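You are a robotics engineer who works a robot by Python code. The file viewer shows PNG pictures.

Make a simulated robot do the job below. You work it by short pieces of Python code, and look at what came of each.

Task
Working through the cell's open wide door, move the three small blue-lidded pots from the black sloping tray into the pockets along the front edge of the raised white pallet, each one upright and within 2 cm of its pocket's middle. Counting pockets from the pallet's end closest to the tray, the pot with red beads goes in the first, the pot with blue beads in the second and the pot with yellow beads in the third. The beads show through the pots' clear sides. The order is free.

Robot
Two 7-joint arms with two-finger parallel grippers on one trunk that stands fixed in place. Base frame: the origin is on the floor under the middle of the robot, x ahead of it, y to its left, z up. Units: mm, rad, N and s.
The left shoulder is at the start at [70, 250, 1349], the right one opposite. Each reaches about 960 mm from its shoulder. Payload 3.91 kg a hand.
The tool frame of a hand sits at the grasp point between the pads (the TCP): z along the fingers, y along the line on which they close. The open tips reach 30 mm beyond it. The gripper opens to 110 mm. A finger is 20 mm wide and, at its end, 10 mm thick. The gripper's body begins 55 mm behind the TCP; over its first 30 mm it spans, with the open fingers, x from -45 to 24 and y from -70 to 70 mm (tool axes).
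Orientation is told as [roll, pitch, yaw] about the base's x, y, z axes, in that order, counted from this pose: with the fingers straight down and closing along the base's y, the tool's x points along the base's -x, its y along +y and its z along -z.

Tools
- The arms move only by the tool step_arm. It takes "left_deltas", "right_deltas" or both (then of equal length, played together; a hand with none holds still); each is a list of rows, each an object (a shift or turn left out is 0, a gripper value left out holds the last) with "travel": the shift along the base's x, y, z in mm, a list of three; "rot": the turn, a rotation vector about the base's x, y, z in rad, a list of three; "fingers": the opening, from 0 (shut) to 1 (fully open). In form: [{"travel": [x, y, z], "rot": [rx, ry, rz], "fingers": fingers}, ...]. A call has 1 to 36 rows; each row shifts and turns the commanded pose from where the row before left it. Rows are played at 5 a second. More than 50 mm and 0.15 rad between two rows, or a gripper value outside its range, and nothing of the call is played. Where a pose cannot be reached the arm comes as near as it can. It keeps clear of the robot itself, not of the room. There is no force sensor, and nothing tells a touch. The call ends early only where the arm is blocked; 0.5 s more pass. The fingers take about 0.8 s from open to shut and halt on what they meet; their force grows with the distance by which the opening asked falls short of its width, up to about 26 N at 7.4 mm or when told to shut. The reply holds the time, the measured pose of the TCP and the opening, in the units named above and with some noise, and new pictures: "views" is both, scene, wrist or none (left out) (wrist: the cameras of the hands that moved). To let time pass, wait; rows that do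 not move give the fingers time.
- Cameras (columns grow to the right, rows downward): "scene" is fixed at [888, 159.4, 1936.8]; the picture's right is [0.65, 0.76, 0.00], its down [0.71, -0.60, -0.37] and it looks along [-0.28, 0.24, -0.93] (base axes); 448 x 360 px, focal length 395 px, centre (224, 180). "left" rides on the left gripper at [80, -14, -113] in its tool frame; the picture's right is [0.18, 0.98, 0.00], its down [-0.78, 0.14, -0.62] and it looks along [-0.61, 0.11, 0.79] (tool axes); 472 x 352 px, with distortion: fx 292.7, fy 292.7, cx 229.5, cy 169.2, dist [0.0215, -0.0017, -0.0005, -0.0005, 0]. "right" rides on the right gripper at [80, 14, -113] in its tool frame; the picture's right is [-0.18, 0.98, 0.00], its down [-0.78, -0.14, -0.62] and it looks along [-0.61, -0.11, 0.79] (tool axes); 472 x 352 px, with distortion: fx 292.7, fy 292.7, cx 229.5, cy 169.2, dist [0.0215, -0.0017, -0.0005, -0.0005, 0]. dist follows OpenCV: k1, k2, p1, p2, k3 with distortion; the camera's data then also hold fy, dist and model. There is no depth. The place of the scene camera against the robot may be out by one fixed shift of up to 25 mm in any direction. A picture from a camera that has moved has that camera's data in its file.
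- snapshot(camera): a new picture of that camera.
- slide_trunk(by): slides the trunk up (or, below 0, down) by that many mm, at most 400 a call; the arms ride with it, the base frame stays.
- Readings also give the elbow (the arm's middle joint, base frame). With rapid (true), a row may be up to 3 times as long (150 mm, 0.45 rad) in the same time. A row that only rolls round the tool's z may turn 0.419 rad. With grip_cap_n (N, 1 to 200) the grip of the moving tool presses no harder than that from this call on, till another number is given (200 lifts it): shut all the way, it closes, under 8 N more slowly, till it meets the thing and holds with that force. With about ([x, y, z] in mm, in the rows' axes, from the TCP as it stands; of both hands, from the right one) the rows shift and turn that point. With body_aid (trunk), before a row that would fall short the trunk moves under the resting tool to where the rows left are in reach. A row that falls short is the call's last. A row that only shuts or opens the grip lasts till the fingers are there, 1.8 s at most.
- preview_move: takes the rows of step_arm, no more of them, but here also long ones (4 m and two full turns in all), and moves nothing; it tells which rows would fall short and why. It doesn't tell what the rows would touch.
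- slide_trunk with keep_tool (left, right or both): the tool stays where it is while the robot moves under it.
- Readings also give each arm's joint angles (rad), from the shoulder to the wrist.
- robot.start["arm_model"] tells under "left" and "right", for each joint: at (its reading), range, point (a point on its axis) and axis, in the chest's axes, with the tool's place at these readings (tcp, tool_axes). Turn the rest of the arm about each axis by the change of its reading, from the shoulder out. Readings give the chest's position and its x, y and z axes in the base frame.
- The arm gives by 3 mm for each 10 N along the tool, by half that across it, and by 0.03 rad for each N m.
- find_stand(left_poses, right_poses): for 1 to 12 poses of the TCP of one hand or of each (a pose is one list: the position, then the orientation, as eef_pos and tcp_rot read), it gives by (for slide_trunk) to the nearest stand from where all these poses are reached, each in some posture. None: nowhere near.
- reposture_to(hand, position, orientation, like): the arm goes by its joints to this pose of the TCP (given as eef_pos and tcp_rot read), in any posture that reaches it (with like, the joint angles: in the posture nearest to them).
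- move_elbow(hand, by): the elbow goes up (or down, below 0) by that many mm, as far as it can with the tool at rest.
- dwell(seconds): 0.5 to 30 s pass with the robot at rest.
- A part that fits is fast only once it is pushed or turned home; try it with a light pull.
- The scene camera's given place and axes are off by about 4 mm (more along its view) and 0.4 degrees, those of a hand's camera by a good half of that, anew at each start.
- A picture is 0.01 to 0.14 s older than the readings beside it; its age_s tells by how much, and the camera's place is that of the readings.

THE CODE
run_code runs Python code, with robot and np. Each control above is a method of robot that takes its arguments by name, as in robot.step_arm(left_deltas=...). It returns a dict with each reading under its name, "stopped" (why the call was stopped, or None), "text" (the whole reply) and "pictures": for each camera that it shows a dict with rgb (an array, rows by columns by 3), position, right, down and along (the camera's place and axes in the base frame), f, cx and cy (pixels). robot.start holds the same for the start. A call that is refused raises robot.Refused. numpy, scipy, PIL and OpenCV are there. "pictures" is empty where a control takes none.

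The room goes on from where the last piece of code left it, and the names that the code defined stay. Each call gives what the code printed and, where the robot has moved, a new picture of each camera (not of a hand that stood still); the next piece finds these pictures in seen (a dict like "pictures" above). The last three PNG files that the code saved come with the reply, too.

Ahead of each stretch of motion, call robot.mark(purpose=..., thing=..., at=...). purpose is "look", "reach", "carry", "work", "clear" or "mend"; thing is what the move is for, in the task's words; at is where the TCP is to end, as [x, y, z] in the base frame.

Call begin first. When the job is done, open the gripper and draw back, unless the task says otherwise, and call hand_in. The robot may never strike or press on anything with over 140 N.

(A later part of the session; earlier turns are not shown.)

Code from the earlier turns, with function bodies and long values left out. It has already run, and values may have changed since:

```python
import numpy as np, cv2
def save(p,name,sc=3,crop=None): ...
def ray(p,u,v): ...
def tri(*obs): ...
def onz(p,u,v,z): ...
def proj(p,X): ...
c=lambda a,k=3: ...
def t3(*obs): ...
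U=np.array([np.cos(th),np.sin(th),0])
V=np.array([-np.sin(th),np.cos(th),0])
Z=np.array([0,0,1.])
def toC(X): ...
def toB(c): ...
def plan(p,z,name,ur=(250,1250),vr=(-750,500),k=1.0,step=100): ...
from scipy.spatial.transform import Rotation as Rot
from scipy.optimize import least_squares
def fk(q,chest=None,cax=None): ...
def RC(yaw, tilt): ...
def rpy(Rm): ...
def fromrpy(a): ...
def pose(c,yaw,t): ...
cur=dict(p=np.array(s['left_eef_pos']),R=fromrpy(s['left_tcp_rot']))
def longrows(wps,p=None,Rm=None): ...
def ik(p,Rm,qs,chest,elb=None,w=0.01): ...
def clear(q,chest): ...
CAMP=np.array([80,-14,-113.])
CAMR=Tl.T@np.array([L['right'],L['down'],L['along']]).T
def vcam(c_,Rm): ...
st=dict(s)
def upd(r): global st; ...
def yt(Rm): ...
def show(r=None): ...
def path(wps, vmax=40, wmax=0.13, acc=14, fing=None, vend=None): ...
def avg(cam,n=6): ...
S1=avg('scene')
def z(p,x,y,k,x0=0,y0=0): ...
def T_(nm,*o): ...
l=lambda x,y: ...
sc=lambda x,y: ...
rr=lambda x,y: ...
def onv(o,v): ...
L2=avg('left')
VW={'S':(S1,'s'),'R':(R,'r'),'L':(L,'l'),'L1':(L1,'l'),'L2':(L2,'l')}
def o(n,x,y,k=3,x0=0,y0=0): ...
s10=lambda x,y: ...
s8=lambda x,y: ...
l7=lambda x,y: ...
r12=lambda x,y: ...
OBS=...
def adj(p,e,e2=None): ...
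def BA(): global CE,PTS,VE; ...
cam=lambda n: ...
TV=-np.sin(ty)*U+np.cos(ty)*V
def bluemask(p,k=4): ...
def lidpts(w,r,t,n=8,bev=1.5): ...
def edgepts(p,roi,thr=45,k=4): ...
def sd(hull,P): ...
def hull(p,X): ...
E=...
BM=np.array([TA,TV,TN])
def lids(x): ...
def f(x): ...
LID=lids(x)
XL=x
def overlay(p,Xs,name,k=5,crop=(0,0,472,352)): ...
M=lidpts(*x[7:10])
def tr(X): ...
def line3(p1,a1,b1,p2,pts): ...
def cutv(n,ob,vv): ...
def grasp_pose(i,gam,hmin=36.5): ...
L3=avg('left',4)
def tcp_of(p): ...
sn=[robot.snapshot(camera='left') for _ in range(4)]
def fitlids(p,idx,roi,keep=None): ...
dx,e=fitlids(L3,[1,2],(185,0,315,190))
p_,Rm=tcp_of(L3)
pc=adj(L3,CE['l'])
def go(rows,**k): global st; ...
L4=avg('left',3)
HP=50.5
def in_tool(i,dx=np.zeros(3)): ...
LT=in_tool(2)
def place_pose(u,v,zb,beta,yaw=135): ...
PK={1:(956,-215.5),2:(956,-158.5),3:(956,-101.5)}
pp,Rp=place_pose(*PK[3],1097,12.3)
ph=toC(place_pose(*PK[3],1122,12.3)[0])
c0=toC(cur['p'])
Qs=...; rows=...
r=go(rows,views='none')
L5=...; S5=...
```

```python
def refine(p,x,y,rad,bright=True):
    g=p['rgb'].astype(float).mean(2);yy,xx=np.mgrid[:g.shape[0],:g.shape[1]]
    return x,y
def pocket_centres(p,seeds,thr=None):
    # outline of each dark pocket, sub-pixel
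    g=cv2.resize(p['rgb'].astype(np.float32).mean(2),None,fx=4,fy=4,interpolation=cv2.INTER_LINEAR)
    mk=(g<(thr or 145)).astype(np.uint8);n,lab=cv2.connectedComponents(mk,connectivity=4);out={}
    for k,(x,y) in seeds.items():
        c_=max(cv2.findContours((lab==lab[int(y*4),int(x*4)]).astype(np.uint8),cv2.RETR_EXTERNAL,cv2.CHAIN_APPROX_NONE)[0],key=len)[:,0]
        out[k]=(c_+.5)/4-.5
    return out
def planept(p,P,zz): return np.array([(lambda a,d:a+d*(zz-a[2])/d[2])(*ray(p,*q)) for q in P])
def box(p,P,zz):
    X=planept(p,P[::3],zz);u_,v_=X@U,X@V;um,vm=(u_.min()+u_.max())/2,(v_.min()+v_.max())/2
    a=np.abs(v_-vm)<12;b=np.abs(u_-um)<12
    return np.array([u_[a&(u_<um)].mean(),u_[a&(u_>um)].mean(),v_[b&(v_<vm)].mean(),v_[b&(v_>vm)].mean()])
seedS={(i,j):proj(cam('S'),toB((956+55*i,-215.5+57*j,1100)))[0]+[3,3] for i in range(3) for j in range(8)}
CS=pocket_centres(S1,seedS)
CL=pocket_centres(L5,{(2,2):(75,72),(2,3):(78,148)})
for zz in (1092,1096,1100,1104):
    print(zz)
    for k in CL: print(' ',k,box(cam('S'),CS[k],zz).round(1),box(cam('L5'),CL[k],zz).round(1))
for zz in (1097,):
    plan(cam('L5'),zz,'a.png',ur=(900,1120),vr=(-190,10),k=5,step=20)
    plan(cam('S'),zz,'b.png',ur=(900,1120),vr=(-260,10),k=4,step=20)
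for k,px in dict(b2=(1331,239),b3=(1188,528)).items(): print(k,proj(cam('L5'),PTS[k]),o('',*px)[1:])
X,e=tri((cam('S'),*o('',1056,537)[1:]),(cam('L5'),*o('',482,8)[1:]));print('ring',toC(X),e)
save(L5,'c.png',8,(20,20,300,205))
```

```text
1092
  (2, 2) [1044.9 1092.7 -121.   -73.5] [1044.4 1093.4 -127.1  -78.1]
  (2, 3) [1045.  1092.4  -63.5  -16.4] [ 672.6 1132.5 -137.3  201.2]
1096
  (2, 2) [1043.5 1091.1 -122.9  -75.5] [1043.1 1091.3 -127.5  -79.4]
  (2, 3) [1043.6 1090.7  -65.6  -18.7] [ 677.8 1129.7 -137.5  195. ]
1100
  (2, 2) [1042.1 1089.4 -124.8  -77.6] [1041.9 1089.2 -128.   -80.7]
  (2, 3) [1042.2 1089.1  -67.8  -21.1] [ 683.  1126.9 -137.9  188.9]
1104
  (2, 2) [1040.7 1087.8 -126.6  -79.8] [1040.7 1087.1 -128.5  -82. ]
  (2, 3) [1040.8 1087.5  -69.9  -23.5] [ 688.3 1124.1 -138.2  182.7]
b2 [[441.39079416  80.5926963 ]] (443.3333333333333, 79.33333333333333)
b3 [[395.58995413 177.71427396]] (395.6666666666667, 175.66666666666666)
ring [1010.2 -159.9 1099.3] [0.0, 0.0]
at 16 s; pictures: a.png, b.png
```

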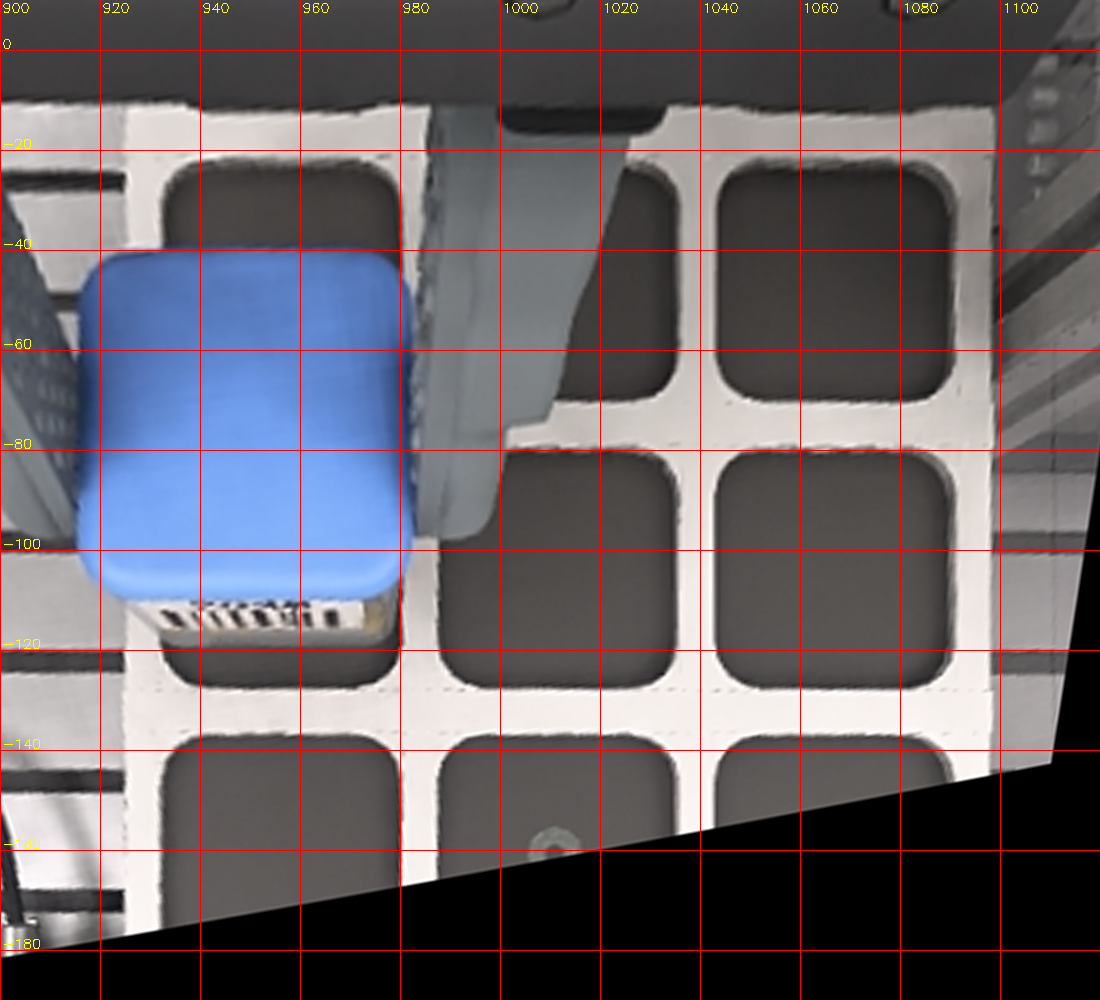

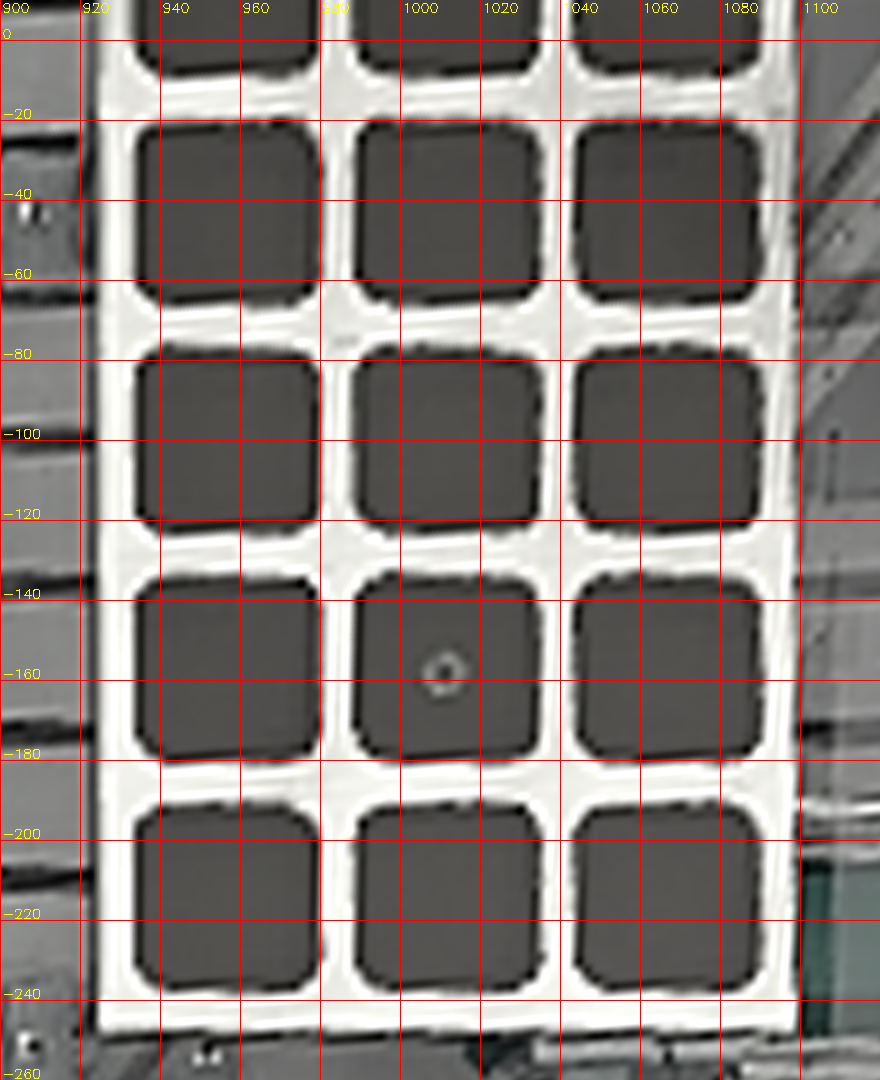

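```python
def pj(n,u,v,zz=1097): return (n,*proj(cam(n),toB((u,v,zz)))[0])
OBS['b2']=OBS['b2'][:3]+[o('L5',1331,239)];OBS['b3']=OBS['b3'][:2]+[o('L5',1188,528)]
OBS['ring']=[o('S',1056,537),o('L5',482,8)]
if 'x11' not in OBS:
    OBS['x11']=[pj('S',984.5,-128.6),pj('L5',983.9,-132.3)];OBS['x21']=[pj('S',1039.3,-128.4),pj('L5',1039.2,-132.4)];OBS['x22']=[pj('S',1039.3,-71.5),pj('L5',1039.3,-75.0)]
    for k,a,b in [('n4',(380,105),(360,112)),('n3',(376,312),(358,317)),('f3',(157,61),(138,68)),('f2',(157,274),(138,279)),('n1',(343,692),None),('d2',(456,708),(441,712)),('d1',(628,730),(613,735))]:
        OBS[k].append(o('L3',*a,4,80,0))
        if b: OBS[k].append(o('L4',*b,4,80,0))
BA()
for zz in (1100,1102): plan(cam('L5'),zz,'a.png',ur=(900,1120),vr=(-190,10),k=5,step=20)
F0=PTS['f2']
E={'L2':edgepts(L2,(185,0,300,150)),'L1':E['L1'],'S':E['S'],'R':E['R'],'L3':edgepts(L3,(185,0,315,190))}
def f(x):
    M=lidpts(x[7],x[8],x[9])@BM;res=[]
    for n,P in E.items():
        p=cam(n);res.append(np.min([sd(hull(p,c_+M),P) for c_ in lids(x)],0))
    return np.concatenate(res+[[(x[1]-x[0]-x[7]),(x[2]-x[1]-x[7]),0.3*(x[9]-4)]])
ol=least_squares(f,XL,loss='soft_l1',f_scale=.5,diff_step=2e-3);XL=ol.x;LID=lids(XL);M=lidpts(*XL[7:10]);print(XL.round(1),[toC(a) for a in LID])
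save(L5,'b.png',10,(170,55,300,190));save(S5,'c.png',14,(305,110,370,175))
```

```text
n1 [ 736.5 -523.5  981.7] [0.1 0.1 0. ]
n2 [ 707.4 -526.2  975.3] [0.1 0.2]
n3 [ 668.6 -525.   967.6] [0.1 0.  0.1 0.1]
n4 [ 639.6 -527.7  961.8] [0.2 0.3 0.1 0.1]
f1 [ 708.4 -558.3  975.3] [0.1 0.1 0.1 0.1]
f2 [ 669.7 -559.2  966.9] [0.2 0.2 0.1 0.  0.1 0.2]
f3 [ 640.6 -559.9  960.7] [0.1 0.2 0.1 0.1 0.1 0.1]
d1 [ 735.3 -469.4  981.5] [0.5 0.  0.1 0.1 0.1 0.2]
d2 [ 735.4 -502.4  982.5] [0.1 0.3 0.1 0.1]
pl1 [ 684.4 -662.   904.3] [0.2 0.3 0.6]
pl2 [ 704.8 -662.7  904.2] [0.1 0.1]
v1 [ 837.9 -257.9  903.5] [0.3 0.3]
v2 [ 831.  -199.1  906.2] [1.  0.8]
foot [ 835.  -367.1  907.7] [0.3 0.4 0.3]
tray [ 527.4 -440.7  915.3] [0.3 0.4 0.5]
b1 [ 511.5 -140.2  923.3] [0.1 0. ]
b2 [ 661.4 -139.6  922.9] [0.4 0.2 0.2 0.2]
b3 [662.1   9.  922.2] [0.4 0.1 0.2]
duct [773.  267.1 942.8] [0. 0.]
gold [ 856.2 -250.5  929.4] [0.1 0.2 0.1]
6V1 [ 851.3 -231.8  973.8] [0.1 0.1]
leg [ 943.5 -193.3  909.4] [0.  0.1 0.1]
ring [1011.3 -159.  1094.8] [0.2 0.1]
x11 [ 984.  -131.5 1100.6] [0.1 0. ]
x21 [1038.1 -131.8 1101.6] [0.1 0. ]
x22 [1037.9  -75.9 1102.6] [0.2 0. ]
s [11.3  0.5  4.1] [-0.01 -0.24 -0.1 ]
r [ 0.8 -1.3  1.4] [ 0.02 -0.   -0.01]
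l [-1.7  0.3 -3.1] [-0.14  0.13  0.07]
S [0. 0. 0.] [-0.   -0.01 -0.  ]
R [ 0.1 -0.1  0.1] [ 0. -0. -0.]
L [0.1 0.2 0.1] [-0.04  0.04 -0.05]
L1 [ 0.1 -0.3 -0.4] [ 0.03  0.04 -0.  ]
L2 [ 0.1  0.  -0.6] [ 0.01 -0.03  0.07]
L3 [-0.4 -0.   0.2] [-0.   -0.03  0.01]
L4 [-0.1  0.1  0.3] [-0. -0. -0.]
L5 [0.1 0.1 0. ] [-0.01  0.   -0.01]
[-77.  -29.9  16.7  73.9  74.2  74.9  50.5  44.6   6.3   3.1] [array([ 582.1, -487.3,  999.9]), array([ 628. , -485.9, 1009.9]), array([ 673.6, -484.2, 1019.8])]
at 16 s; pictures: a.png, b.png, c.png
```

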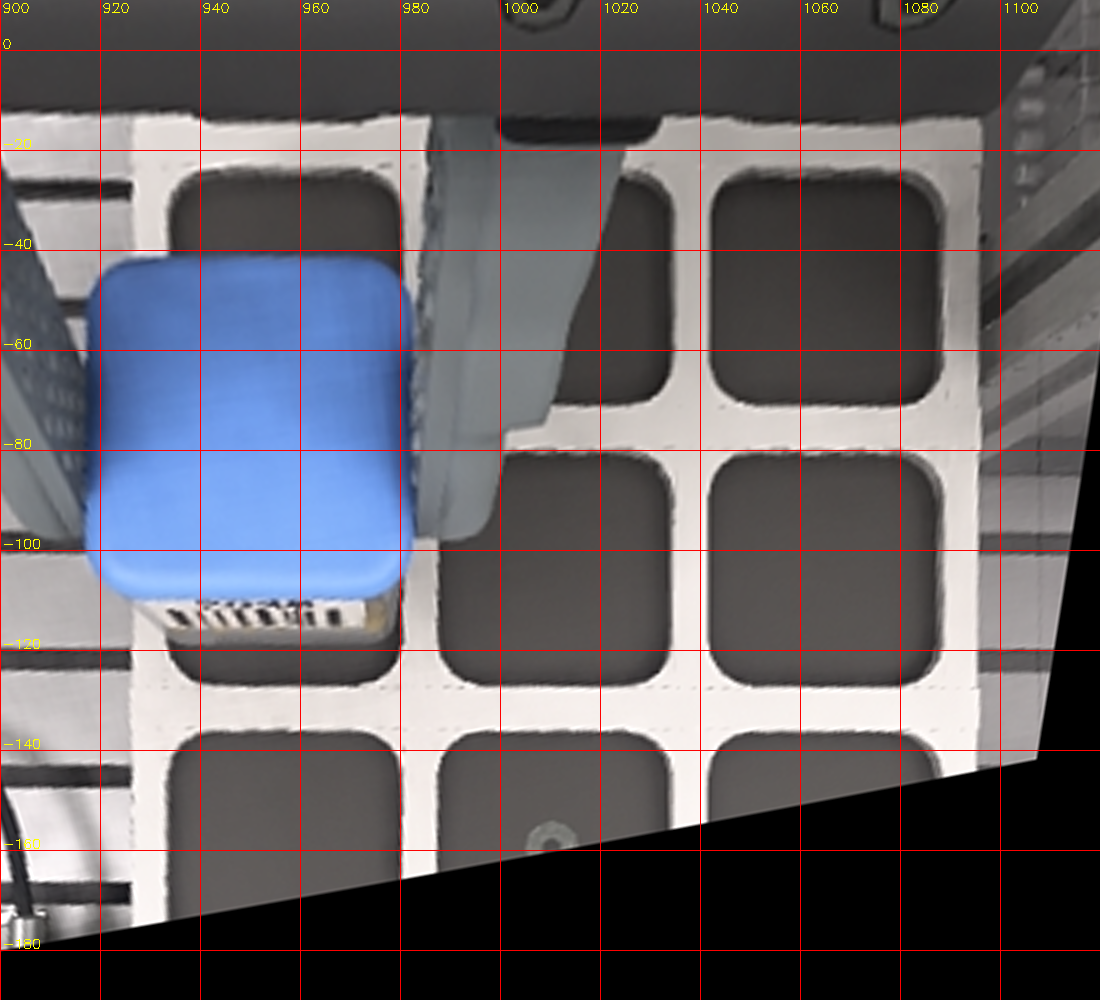

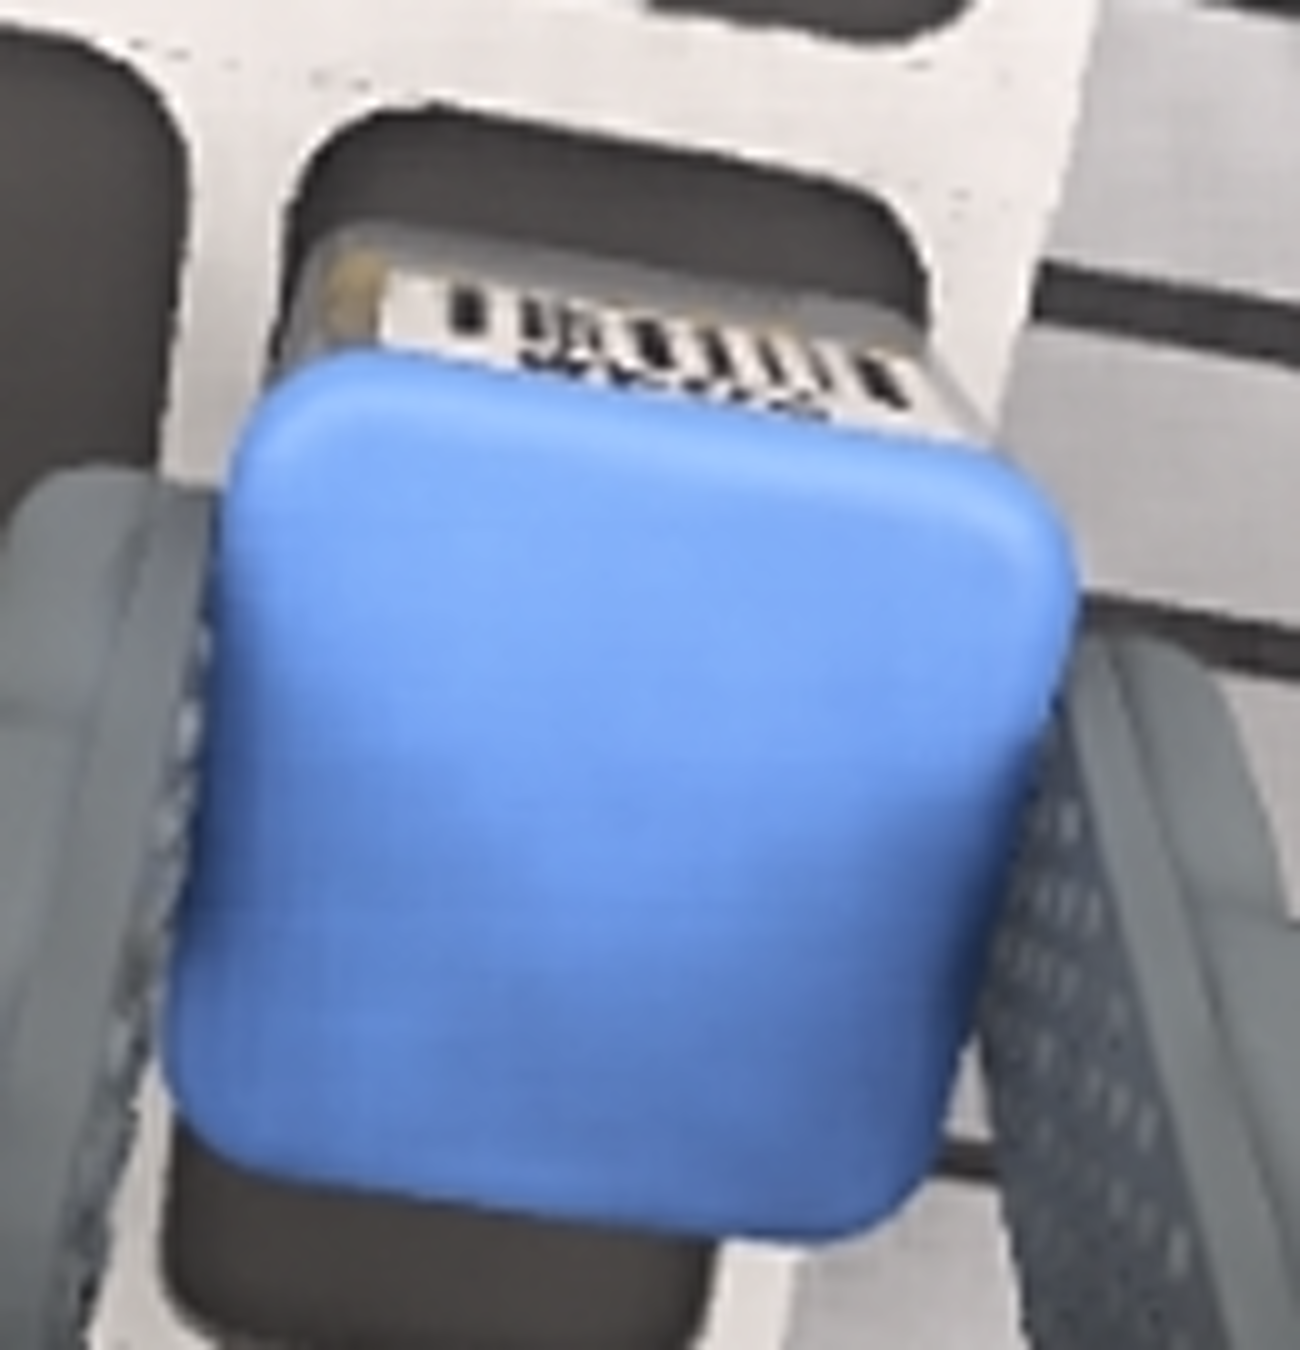

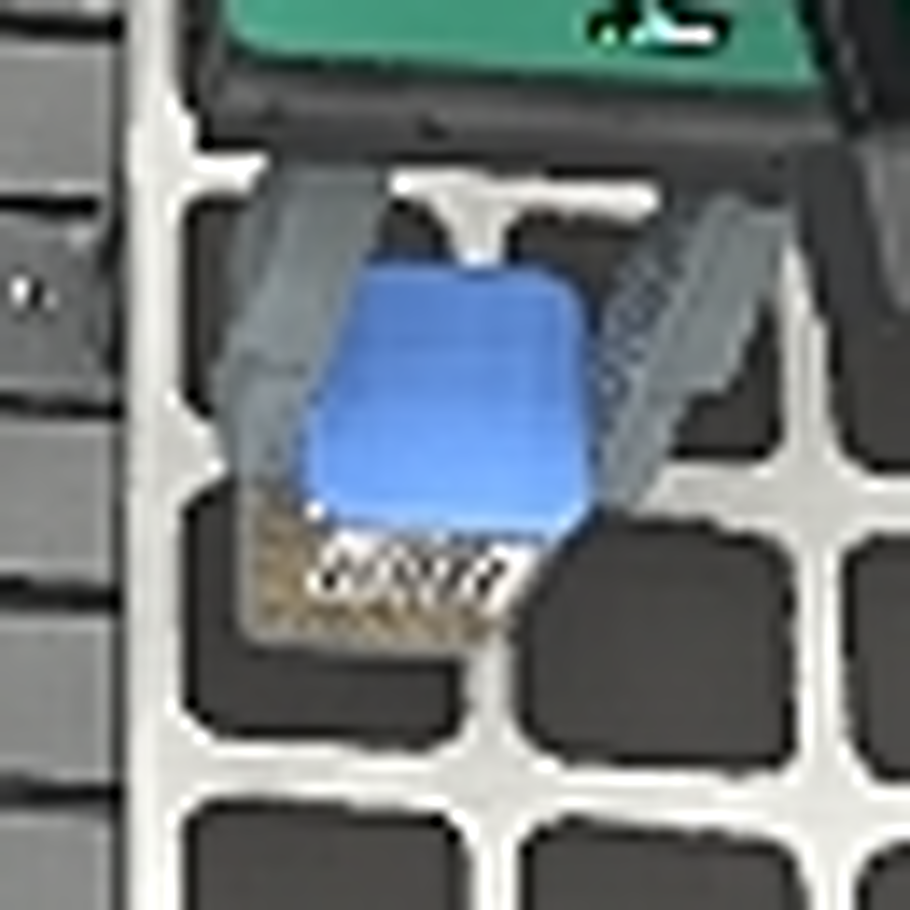

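```python
CM=np.array([U,V,Z])
def fitheld(p,roi,c0,keep=None):
    P=edgepts(p,roi)
    if keep is not None: P=P[keep(P)]
    def mk(x): return Rot.from_rotvec(CM.T@x[3:]/100).apply(M@CM)+c0+x[:3]@CM
    ol=least_squares(lambda y:np.r_[sd(hull(p,mk(y-100)),P),(y[3:]-100)*.1],np.zeros(6)+100,loss='soft_l1',f_scale=.5,diff_step=1e-3)
    x=ol.x-100;return c0+x[:3]@CM,np.degrees(x[3:]/100),np.abs(ol.fun).mean(),mk(x)
p5,R5=tcp_of(L5);print('tcp',toC(p5),np.round(yt(R5),2),'cam',toC(cam('L5')['position']))
c0=p5+R5@LT;print('expected lid',toC(c0))
c_,rot,e,X=fitheld(cam('L5'),(180,80,290,190),c0);print(toC(c_),rot.round(1),e,'in tool',(R5.T@(c_-p5)).round(1))
sv=cam('S');sv=dict(sv,rgb=S5['rgb'])
for Xb in line3(cam('L5'),o('',400,220,10,170,55),o('',880,305,10,170,55),sv,[o('',280,647,14,305,110),o('',450,657,14,305,110)]): print('bottom near edge',toC(Xb))
for q in [(400,220),(880,305)]: print(toC(onz(cam('L5'),*o('',*q,10,170,55)[1:],c_[2]-50.5)))
B=lidpts(42,6,1,bev=0.1)@CM
overlay(cam('L5'),[X,c_+B-[0,0,49.5]],'a.png',8,(170,55,300,190))
overlay(sv,[X,c_+B-[0,0,49.5]],'b.png',14,(305,110,370,175))
```

```text
tcp [ 957.6  -97.6 1190.8] [ 1.3497e+02  1.2260e+01 -3.0000e-02] cam [ 973.4 -152.4 1321. ]
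expected lid [ 957.2 -101.5 1173.3]
[ 956.7 -100.9 1174. ] [ 6.1 -7.3 -1.3] 0.5844037964762788 in tool [-0.2  0.9 17.1]
bottom near edge [ 942.6 -123.1 1129.2]
bottom near edge [ 969.2 -123.3 1130.5]
[ 972.6 -122.2 1123.5]
[ 940.6 -122.2 1123.5]
at 16 s; pictures: a.png, b.png
```

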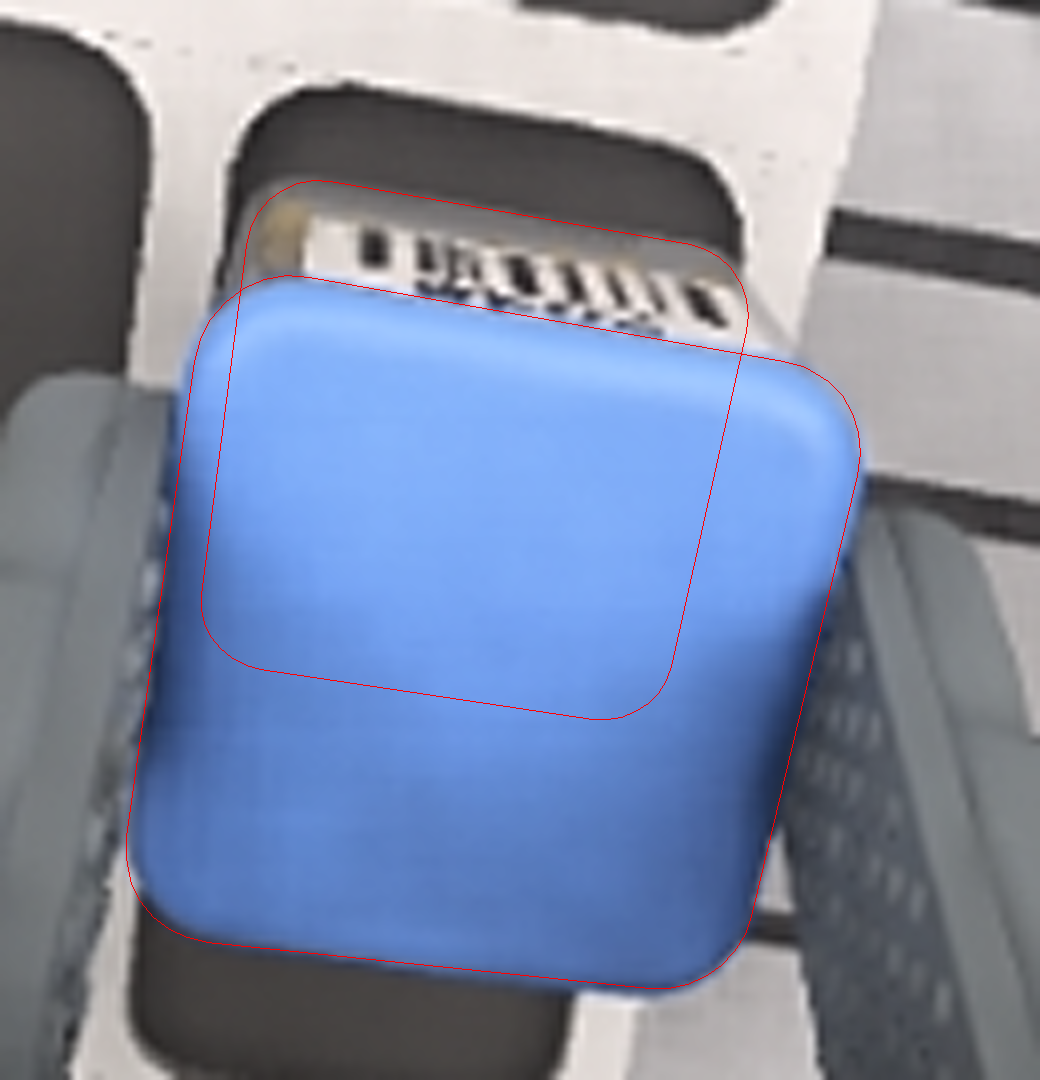

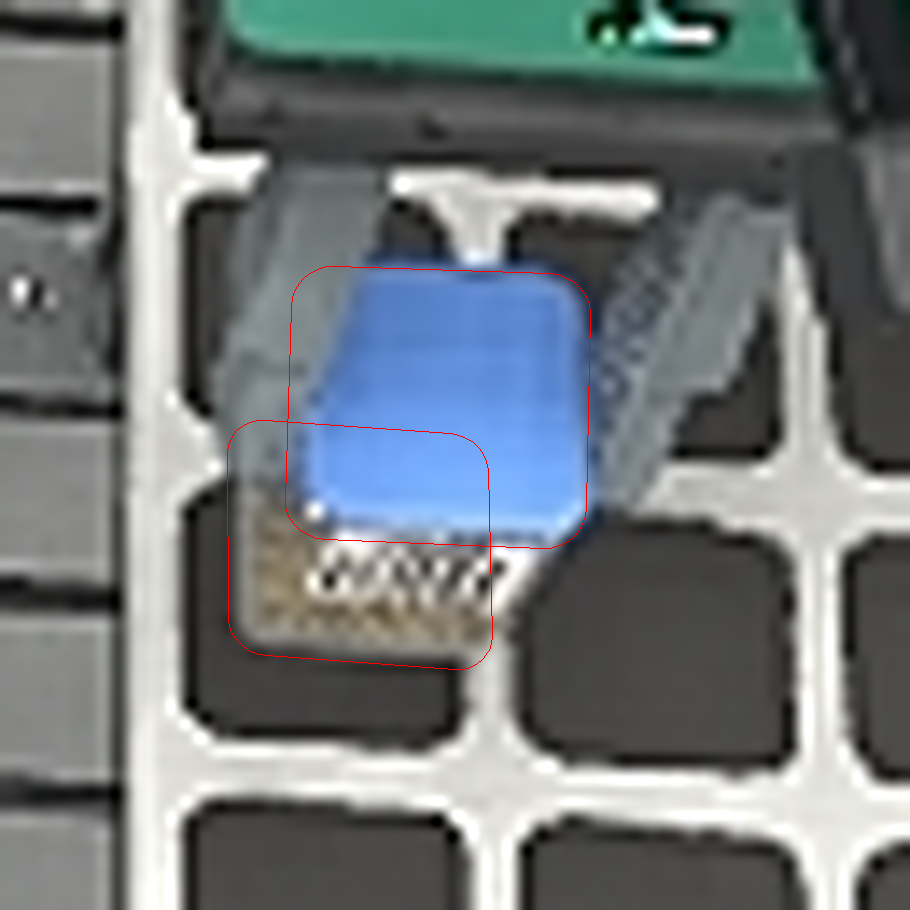

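```python
c0=toC(cur['p'])
rows,Qs=path([(c0[0],c0[1]-2.2,c0[2]-14,135,12.3),(c0[0],c0[1]-2.6,c0[2]-27.5,135,12.3)],vmax=10,acc=5,vend=2.5)
print(len(rows))
r=go(rows,views='none')
L6=avg('left',4);S6=avg('scene',3)
p6,R6=tcp_of(L6);print('tcp',toC(p6),np.round(yt(R6),2))
save(L6,'a.png',6,(100,30,320,200));save(S6,'b.png',14,(305,110,370,175))
print(np.abs(L6['rgb'][85:185,185:285].astype(float)-L5['rgb'][85:185,185:285]).mean())
for p in (L5,L6):
    P=edgepts(p,(180,80,290,190));print(P.min(0),P.max(0))
```

```text
6
t 17.3 stopped None tcp [ 956.4  -98.4 1164.7] yaw,tilt,roll [1.349e+02 1.230e+01 1.000e-01] grip 43.1
q [1.637, 0.784, -1.292, 0.539, -1.642, 1.665, -1.023] elbow [ 626.6  107.9 1285.6] chest [5.6, 2.6, 1258.6] post clear 421.0
cmd [ 956.5 -100.1 1162.5] [135.   12.3   0. ] err [-0.1  1.7  2.2]
tcp [ 957.3  -98.6 1164. ] [ 1.3497e+02  1.2250e+01 -8.0000e-02]
9.846066666666667
[185.875  89.375] [277.625 178.375]
[185.875  89.375] [277.375 178.375]
at 17 s; pictures: scene, left, a.png, b.png
```

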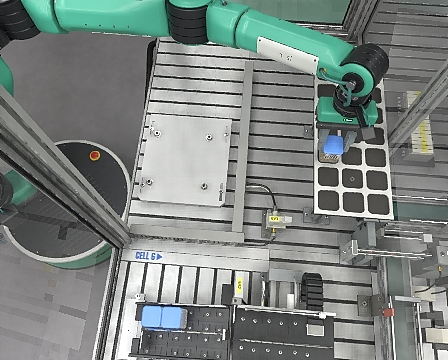

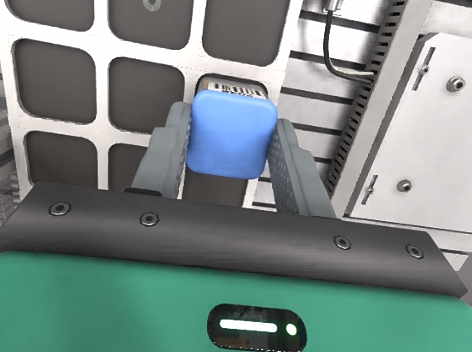

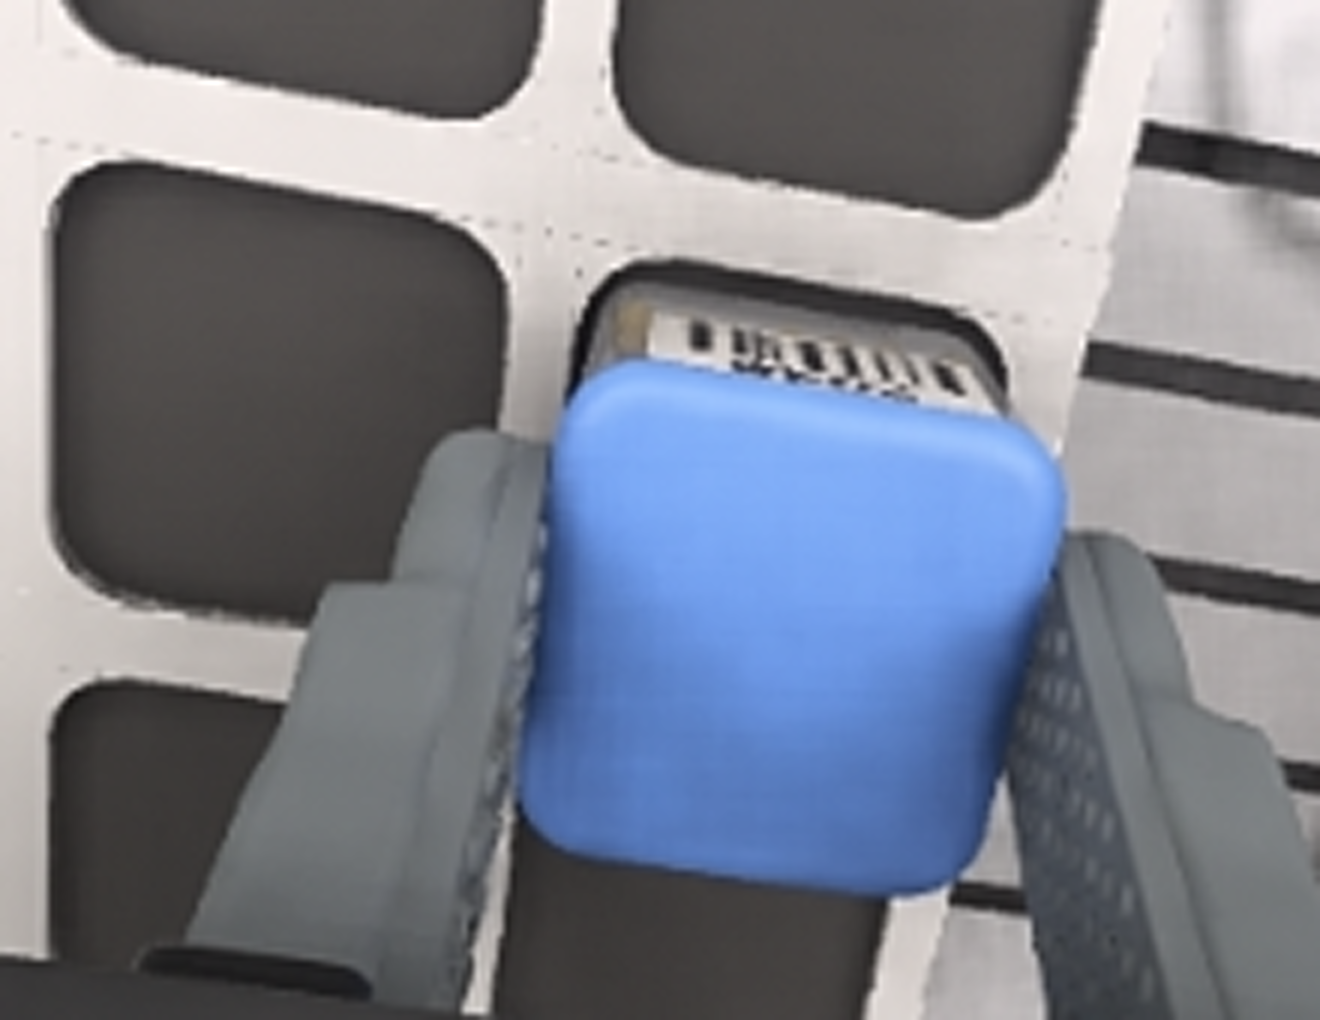

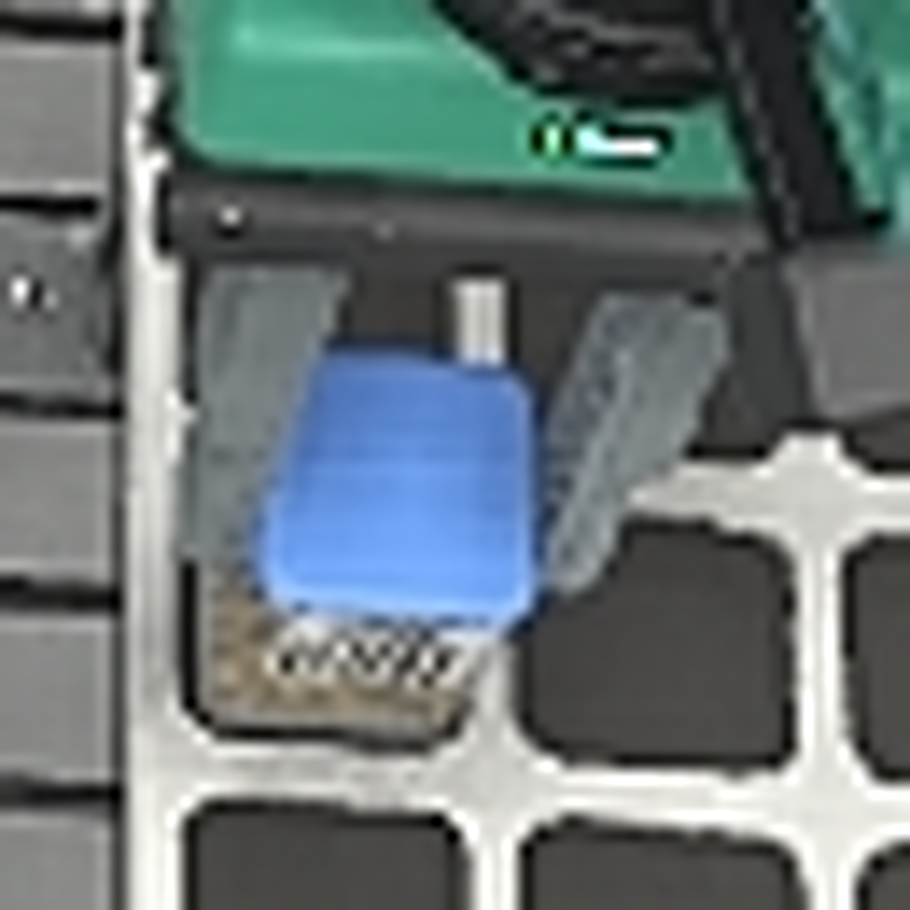

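```python
r=go([{'travel':[0,0,-2.0]}],views='none')
L7=avg('left',2);print(toC(tcp_of(L7)[0]))
robot.mark(purpose='clear',thing='pot with yellow beads',at=list(map(float,cur['p']+[0,0,40])))
r=go([{'fingers':0.62}],views='none')
L8=avg('left',3);S8=avg('scene',3);print(toC(tcp_of(L8)[0]))
for p in (L6,L7,L8):
    P=edgepts(p,(180,80,290,190));print(P.min(0),P.max(0))
save(L8,'a.png',6,(100,30,320,200));save(S8,'b.png',14,(305,110,370,175))
```

```text
t 17.8 stopped None tcp [ 955.4  -99.  1164.5] yaw,tilt,roll [1.35e+02 1.21e+01 1.00e-01] grip 43.1
q [1.635, 0.785, -1.292, 0.545, -1.642, 1.662, -1.021] elbow [ 626.6  107.9 1285.6] chest [5.3, 2.2, 1258.7] post clear 421.0
cmd [ 956.5 -100.1 1160.5] [135.   12.3   0. ] err [-1.1  1.1  4. ]
[ 957.   -99.5 1163.6]
t 18.4 stopped None tcp [ 955.7  -98.1 1161.9] yaw,tilt,roll [1.349e+02 1.210e+01 1.000e-01] grip 68.3
q [1.632, 0.791, -1.292, 0.553, -1.642, 1.662, -1.018] elbow [ 626.6  110.8 1283.7] chest [5.6, 2.7, 1258.5] post clear 423.0
cmd [ 956.5 -100.1 1160.5] [135.   12.3   0. ] err [-0.8  2.   1.4]
[ 956.8 -100.3 1160.4]
[185.875  89.375] [277.375 178.375]
[185.625  89.375] [277.625 178.625]
[185.125  88.625] [278.375 179.375]
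at 18 s; pictures: scene, left, a.png, b.png
```

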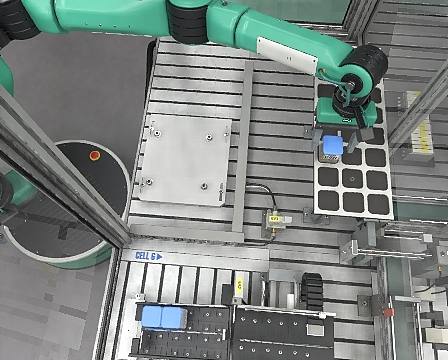

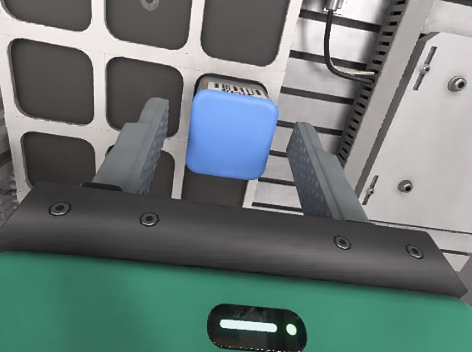

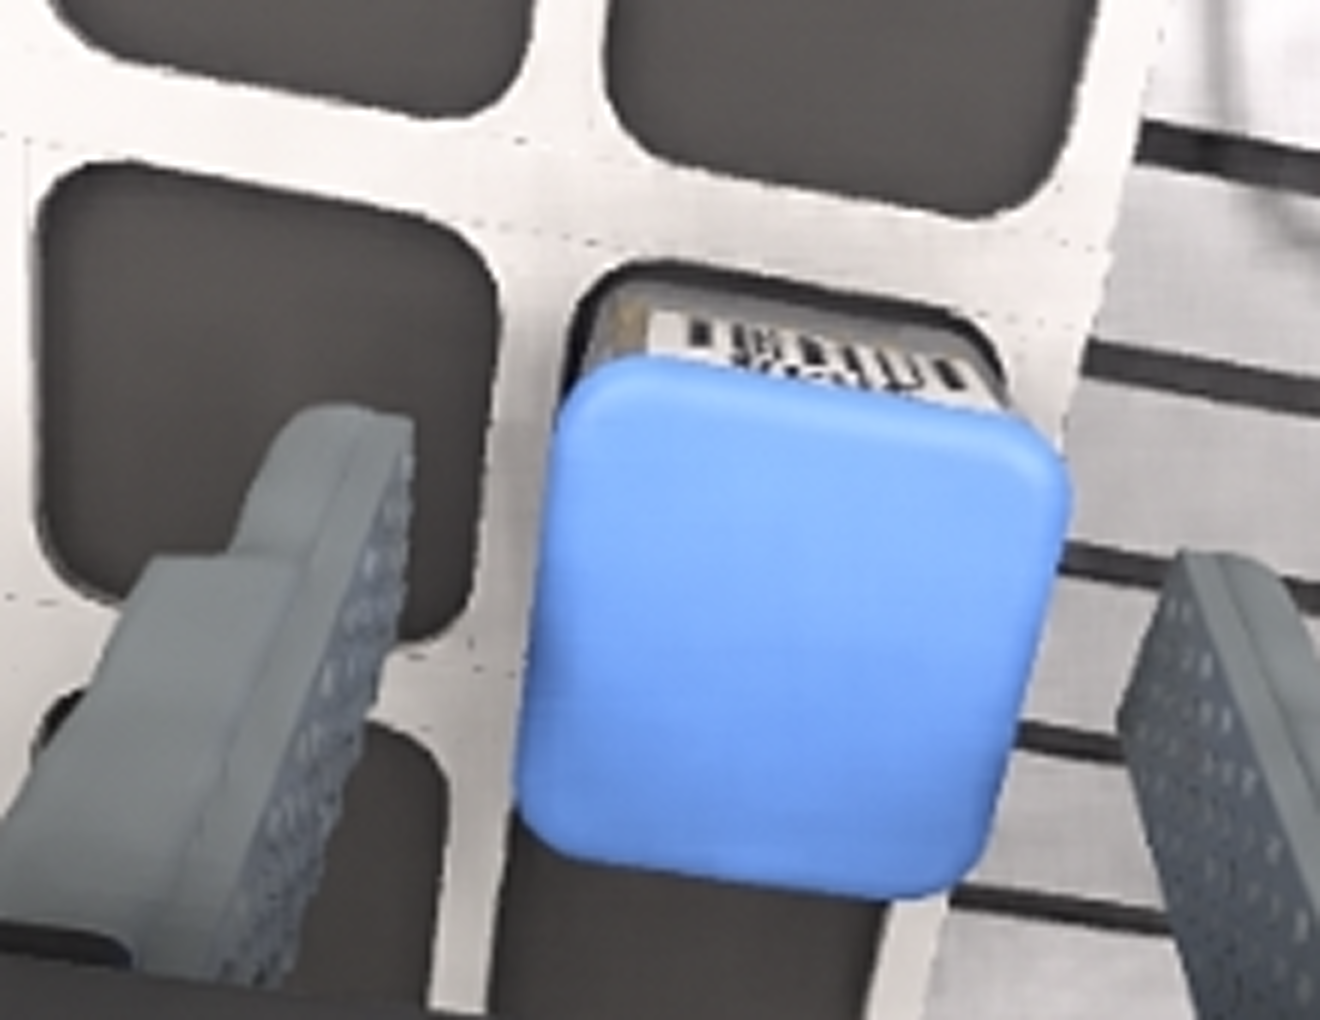

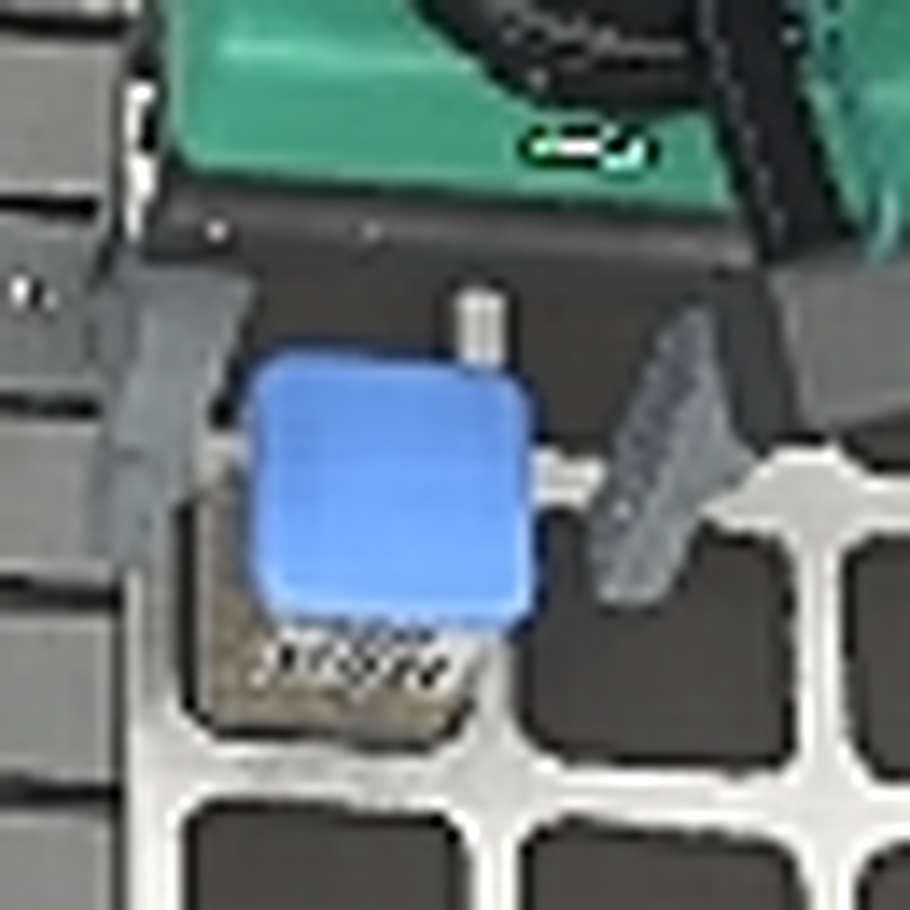

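```python
a=(bluemask(S1)>45)[300*4:335*4,135*4:178*4];b=(bluemask(S8)>45)[300*4:335*4,135*4:178*4];print('lid pixels changed',(a!=b).mean())
pg,Rg=grasp_pose(1,11.7);g=toC(pg);print(g)
c0=toC(cur['p'])
rows,Qs=path([(c0[0]-2,c0[1],c0[2]+34,135,12.3),(905,-135,1208,128,12.3),(790,-270,1190,95,12),(672,-440,1115,54,11.7),(g[0]+6,g[1],g[2]+38,46.3,11.7),(*g,46.3,11.7)],vmax=42,acc=10,vend=5)
print(len(rows));print(Qs[:,:5].round(0).astype(int))
q=np.array(st['left_joint angles']);ch=np.array(st['chest position'])
for k in Qs[-9::2]:
    w=toB(k[:3])-190*RC(k[3],k[4])[:,2];q,e=ik(toB(k[:3]),RC(k[3],k[4]),q,ch,toB((700,100,(w[2]+1258)/2)));print(round(e,1),clear(q,ch))
robot.mark(purpose='reach',thing='pot with blue beads',at=list(map(float,pg)))
r=go(rows,views='none')
if r:
    L9=avg('left',4);S9=avg('scene',3)
    dx,e=fitlids(L9,[0,1],(170,0,330,195));print(dx,e)
    p_,Rm=tcp_of(L9);print(toC(p_),'lid in tool',(Rm.T@(LID[1]+dx@BM-p_)).round(1))
    overlay(adj(L9,CE['l']),[a+M@BM for a in LID[:2]],'a.png',4,(80,0,400,220));save(S9,'b.png',3)
```

```text
lid pixels changed 0.0017441860465116279
[ 633.  -485.8 1028.9]
22
[[ 956 -100 1166  135   12]
 [ 956 -100 1181  135   12]
 [ 947 -105 1201  134   12]
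 [ 919 -124 1207  130   12]
 [ 889 -150 1208  125   12]
 [ 861 -179 1205  118   12]
 [ 837 -208 1201  110   12]
 [ 815 -237 1196  103   12]
 [ 793 -266 1191   96   12]
 [ 771 -295 1184   89   12]
 [ 751 -323 1175   82   12]
 [ 732 -352 1164   74   12]
 [ 713 -381 1150   67   12]
 [ 692 -410 1134   60   12]
 [ 674 -437 1117   55   12]
 [ 659 -459 1102   51   12]
 [ 648 -477 1086   48   12]
 [ 639 -486 1069   46   12]
 [ 636 -486 1052   46   12]
 [ 634 -486 1040   46   12]
 [ 633 -486 1032   46   12]
 [ 633 -486 1029   46   12]]
0.0 (np.float64(182.0), array([ 583.7,  -61. , 1290.4]), array([ 729.6, -400.3, 1320. ]))
0.1 (np.float64(132.0), array([ 549.9, -115.9, 1273.5]), array([ 697.7, -455.4, 1288. ]))
0.1 (np.float64(98.0), array([ 523.2, -148. , 1255.3]), array([ 677.9, -484.7, 1254.6]))
0.1 (np.float64(99.0), array([ 525.8, -144.8, 1239.6]), array([ 672.3, -484.8, 1225.7]))
0.1 (np.float64(98.0), array([ 525.4, -144.8, 1233.8]), array([ 671.4, -484.8, 1215. ]))
t 23.9 stopped None tcp [ 631.8 -485.9 1030.5] yaw,tilt,roll [46.8 11.8  0.1] grip 68.3
q [1.466, 0.106, -1.37, 0.562, -1.593, 1.642, -1.876] elbow [ 525.8 -137.  1218.6] chest [4.5, -0.1, 1258.8] post clear 99.0
cmd [ 633.  -485.8 1028.9] [46.3 11.7  0. ] err [-1.2 -0.1  1.6]
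[ 2.23314598  0.15157617 -0.34862369] 0.4143856479537695
[ 633.  -486.1 1029.6] lid in tool [-1.4  0.5 19.7]
at 24 s; pictures: scene, left, a.png, b.png
```

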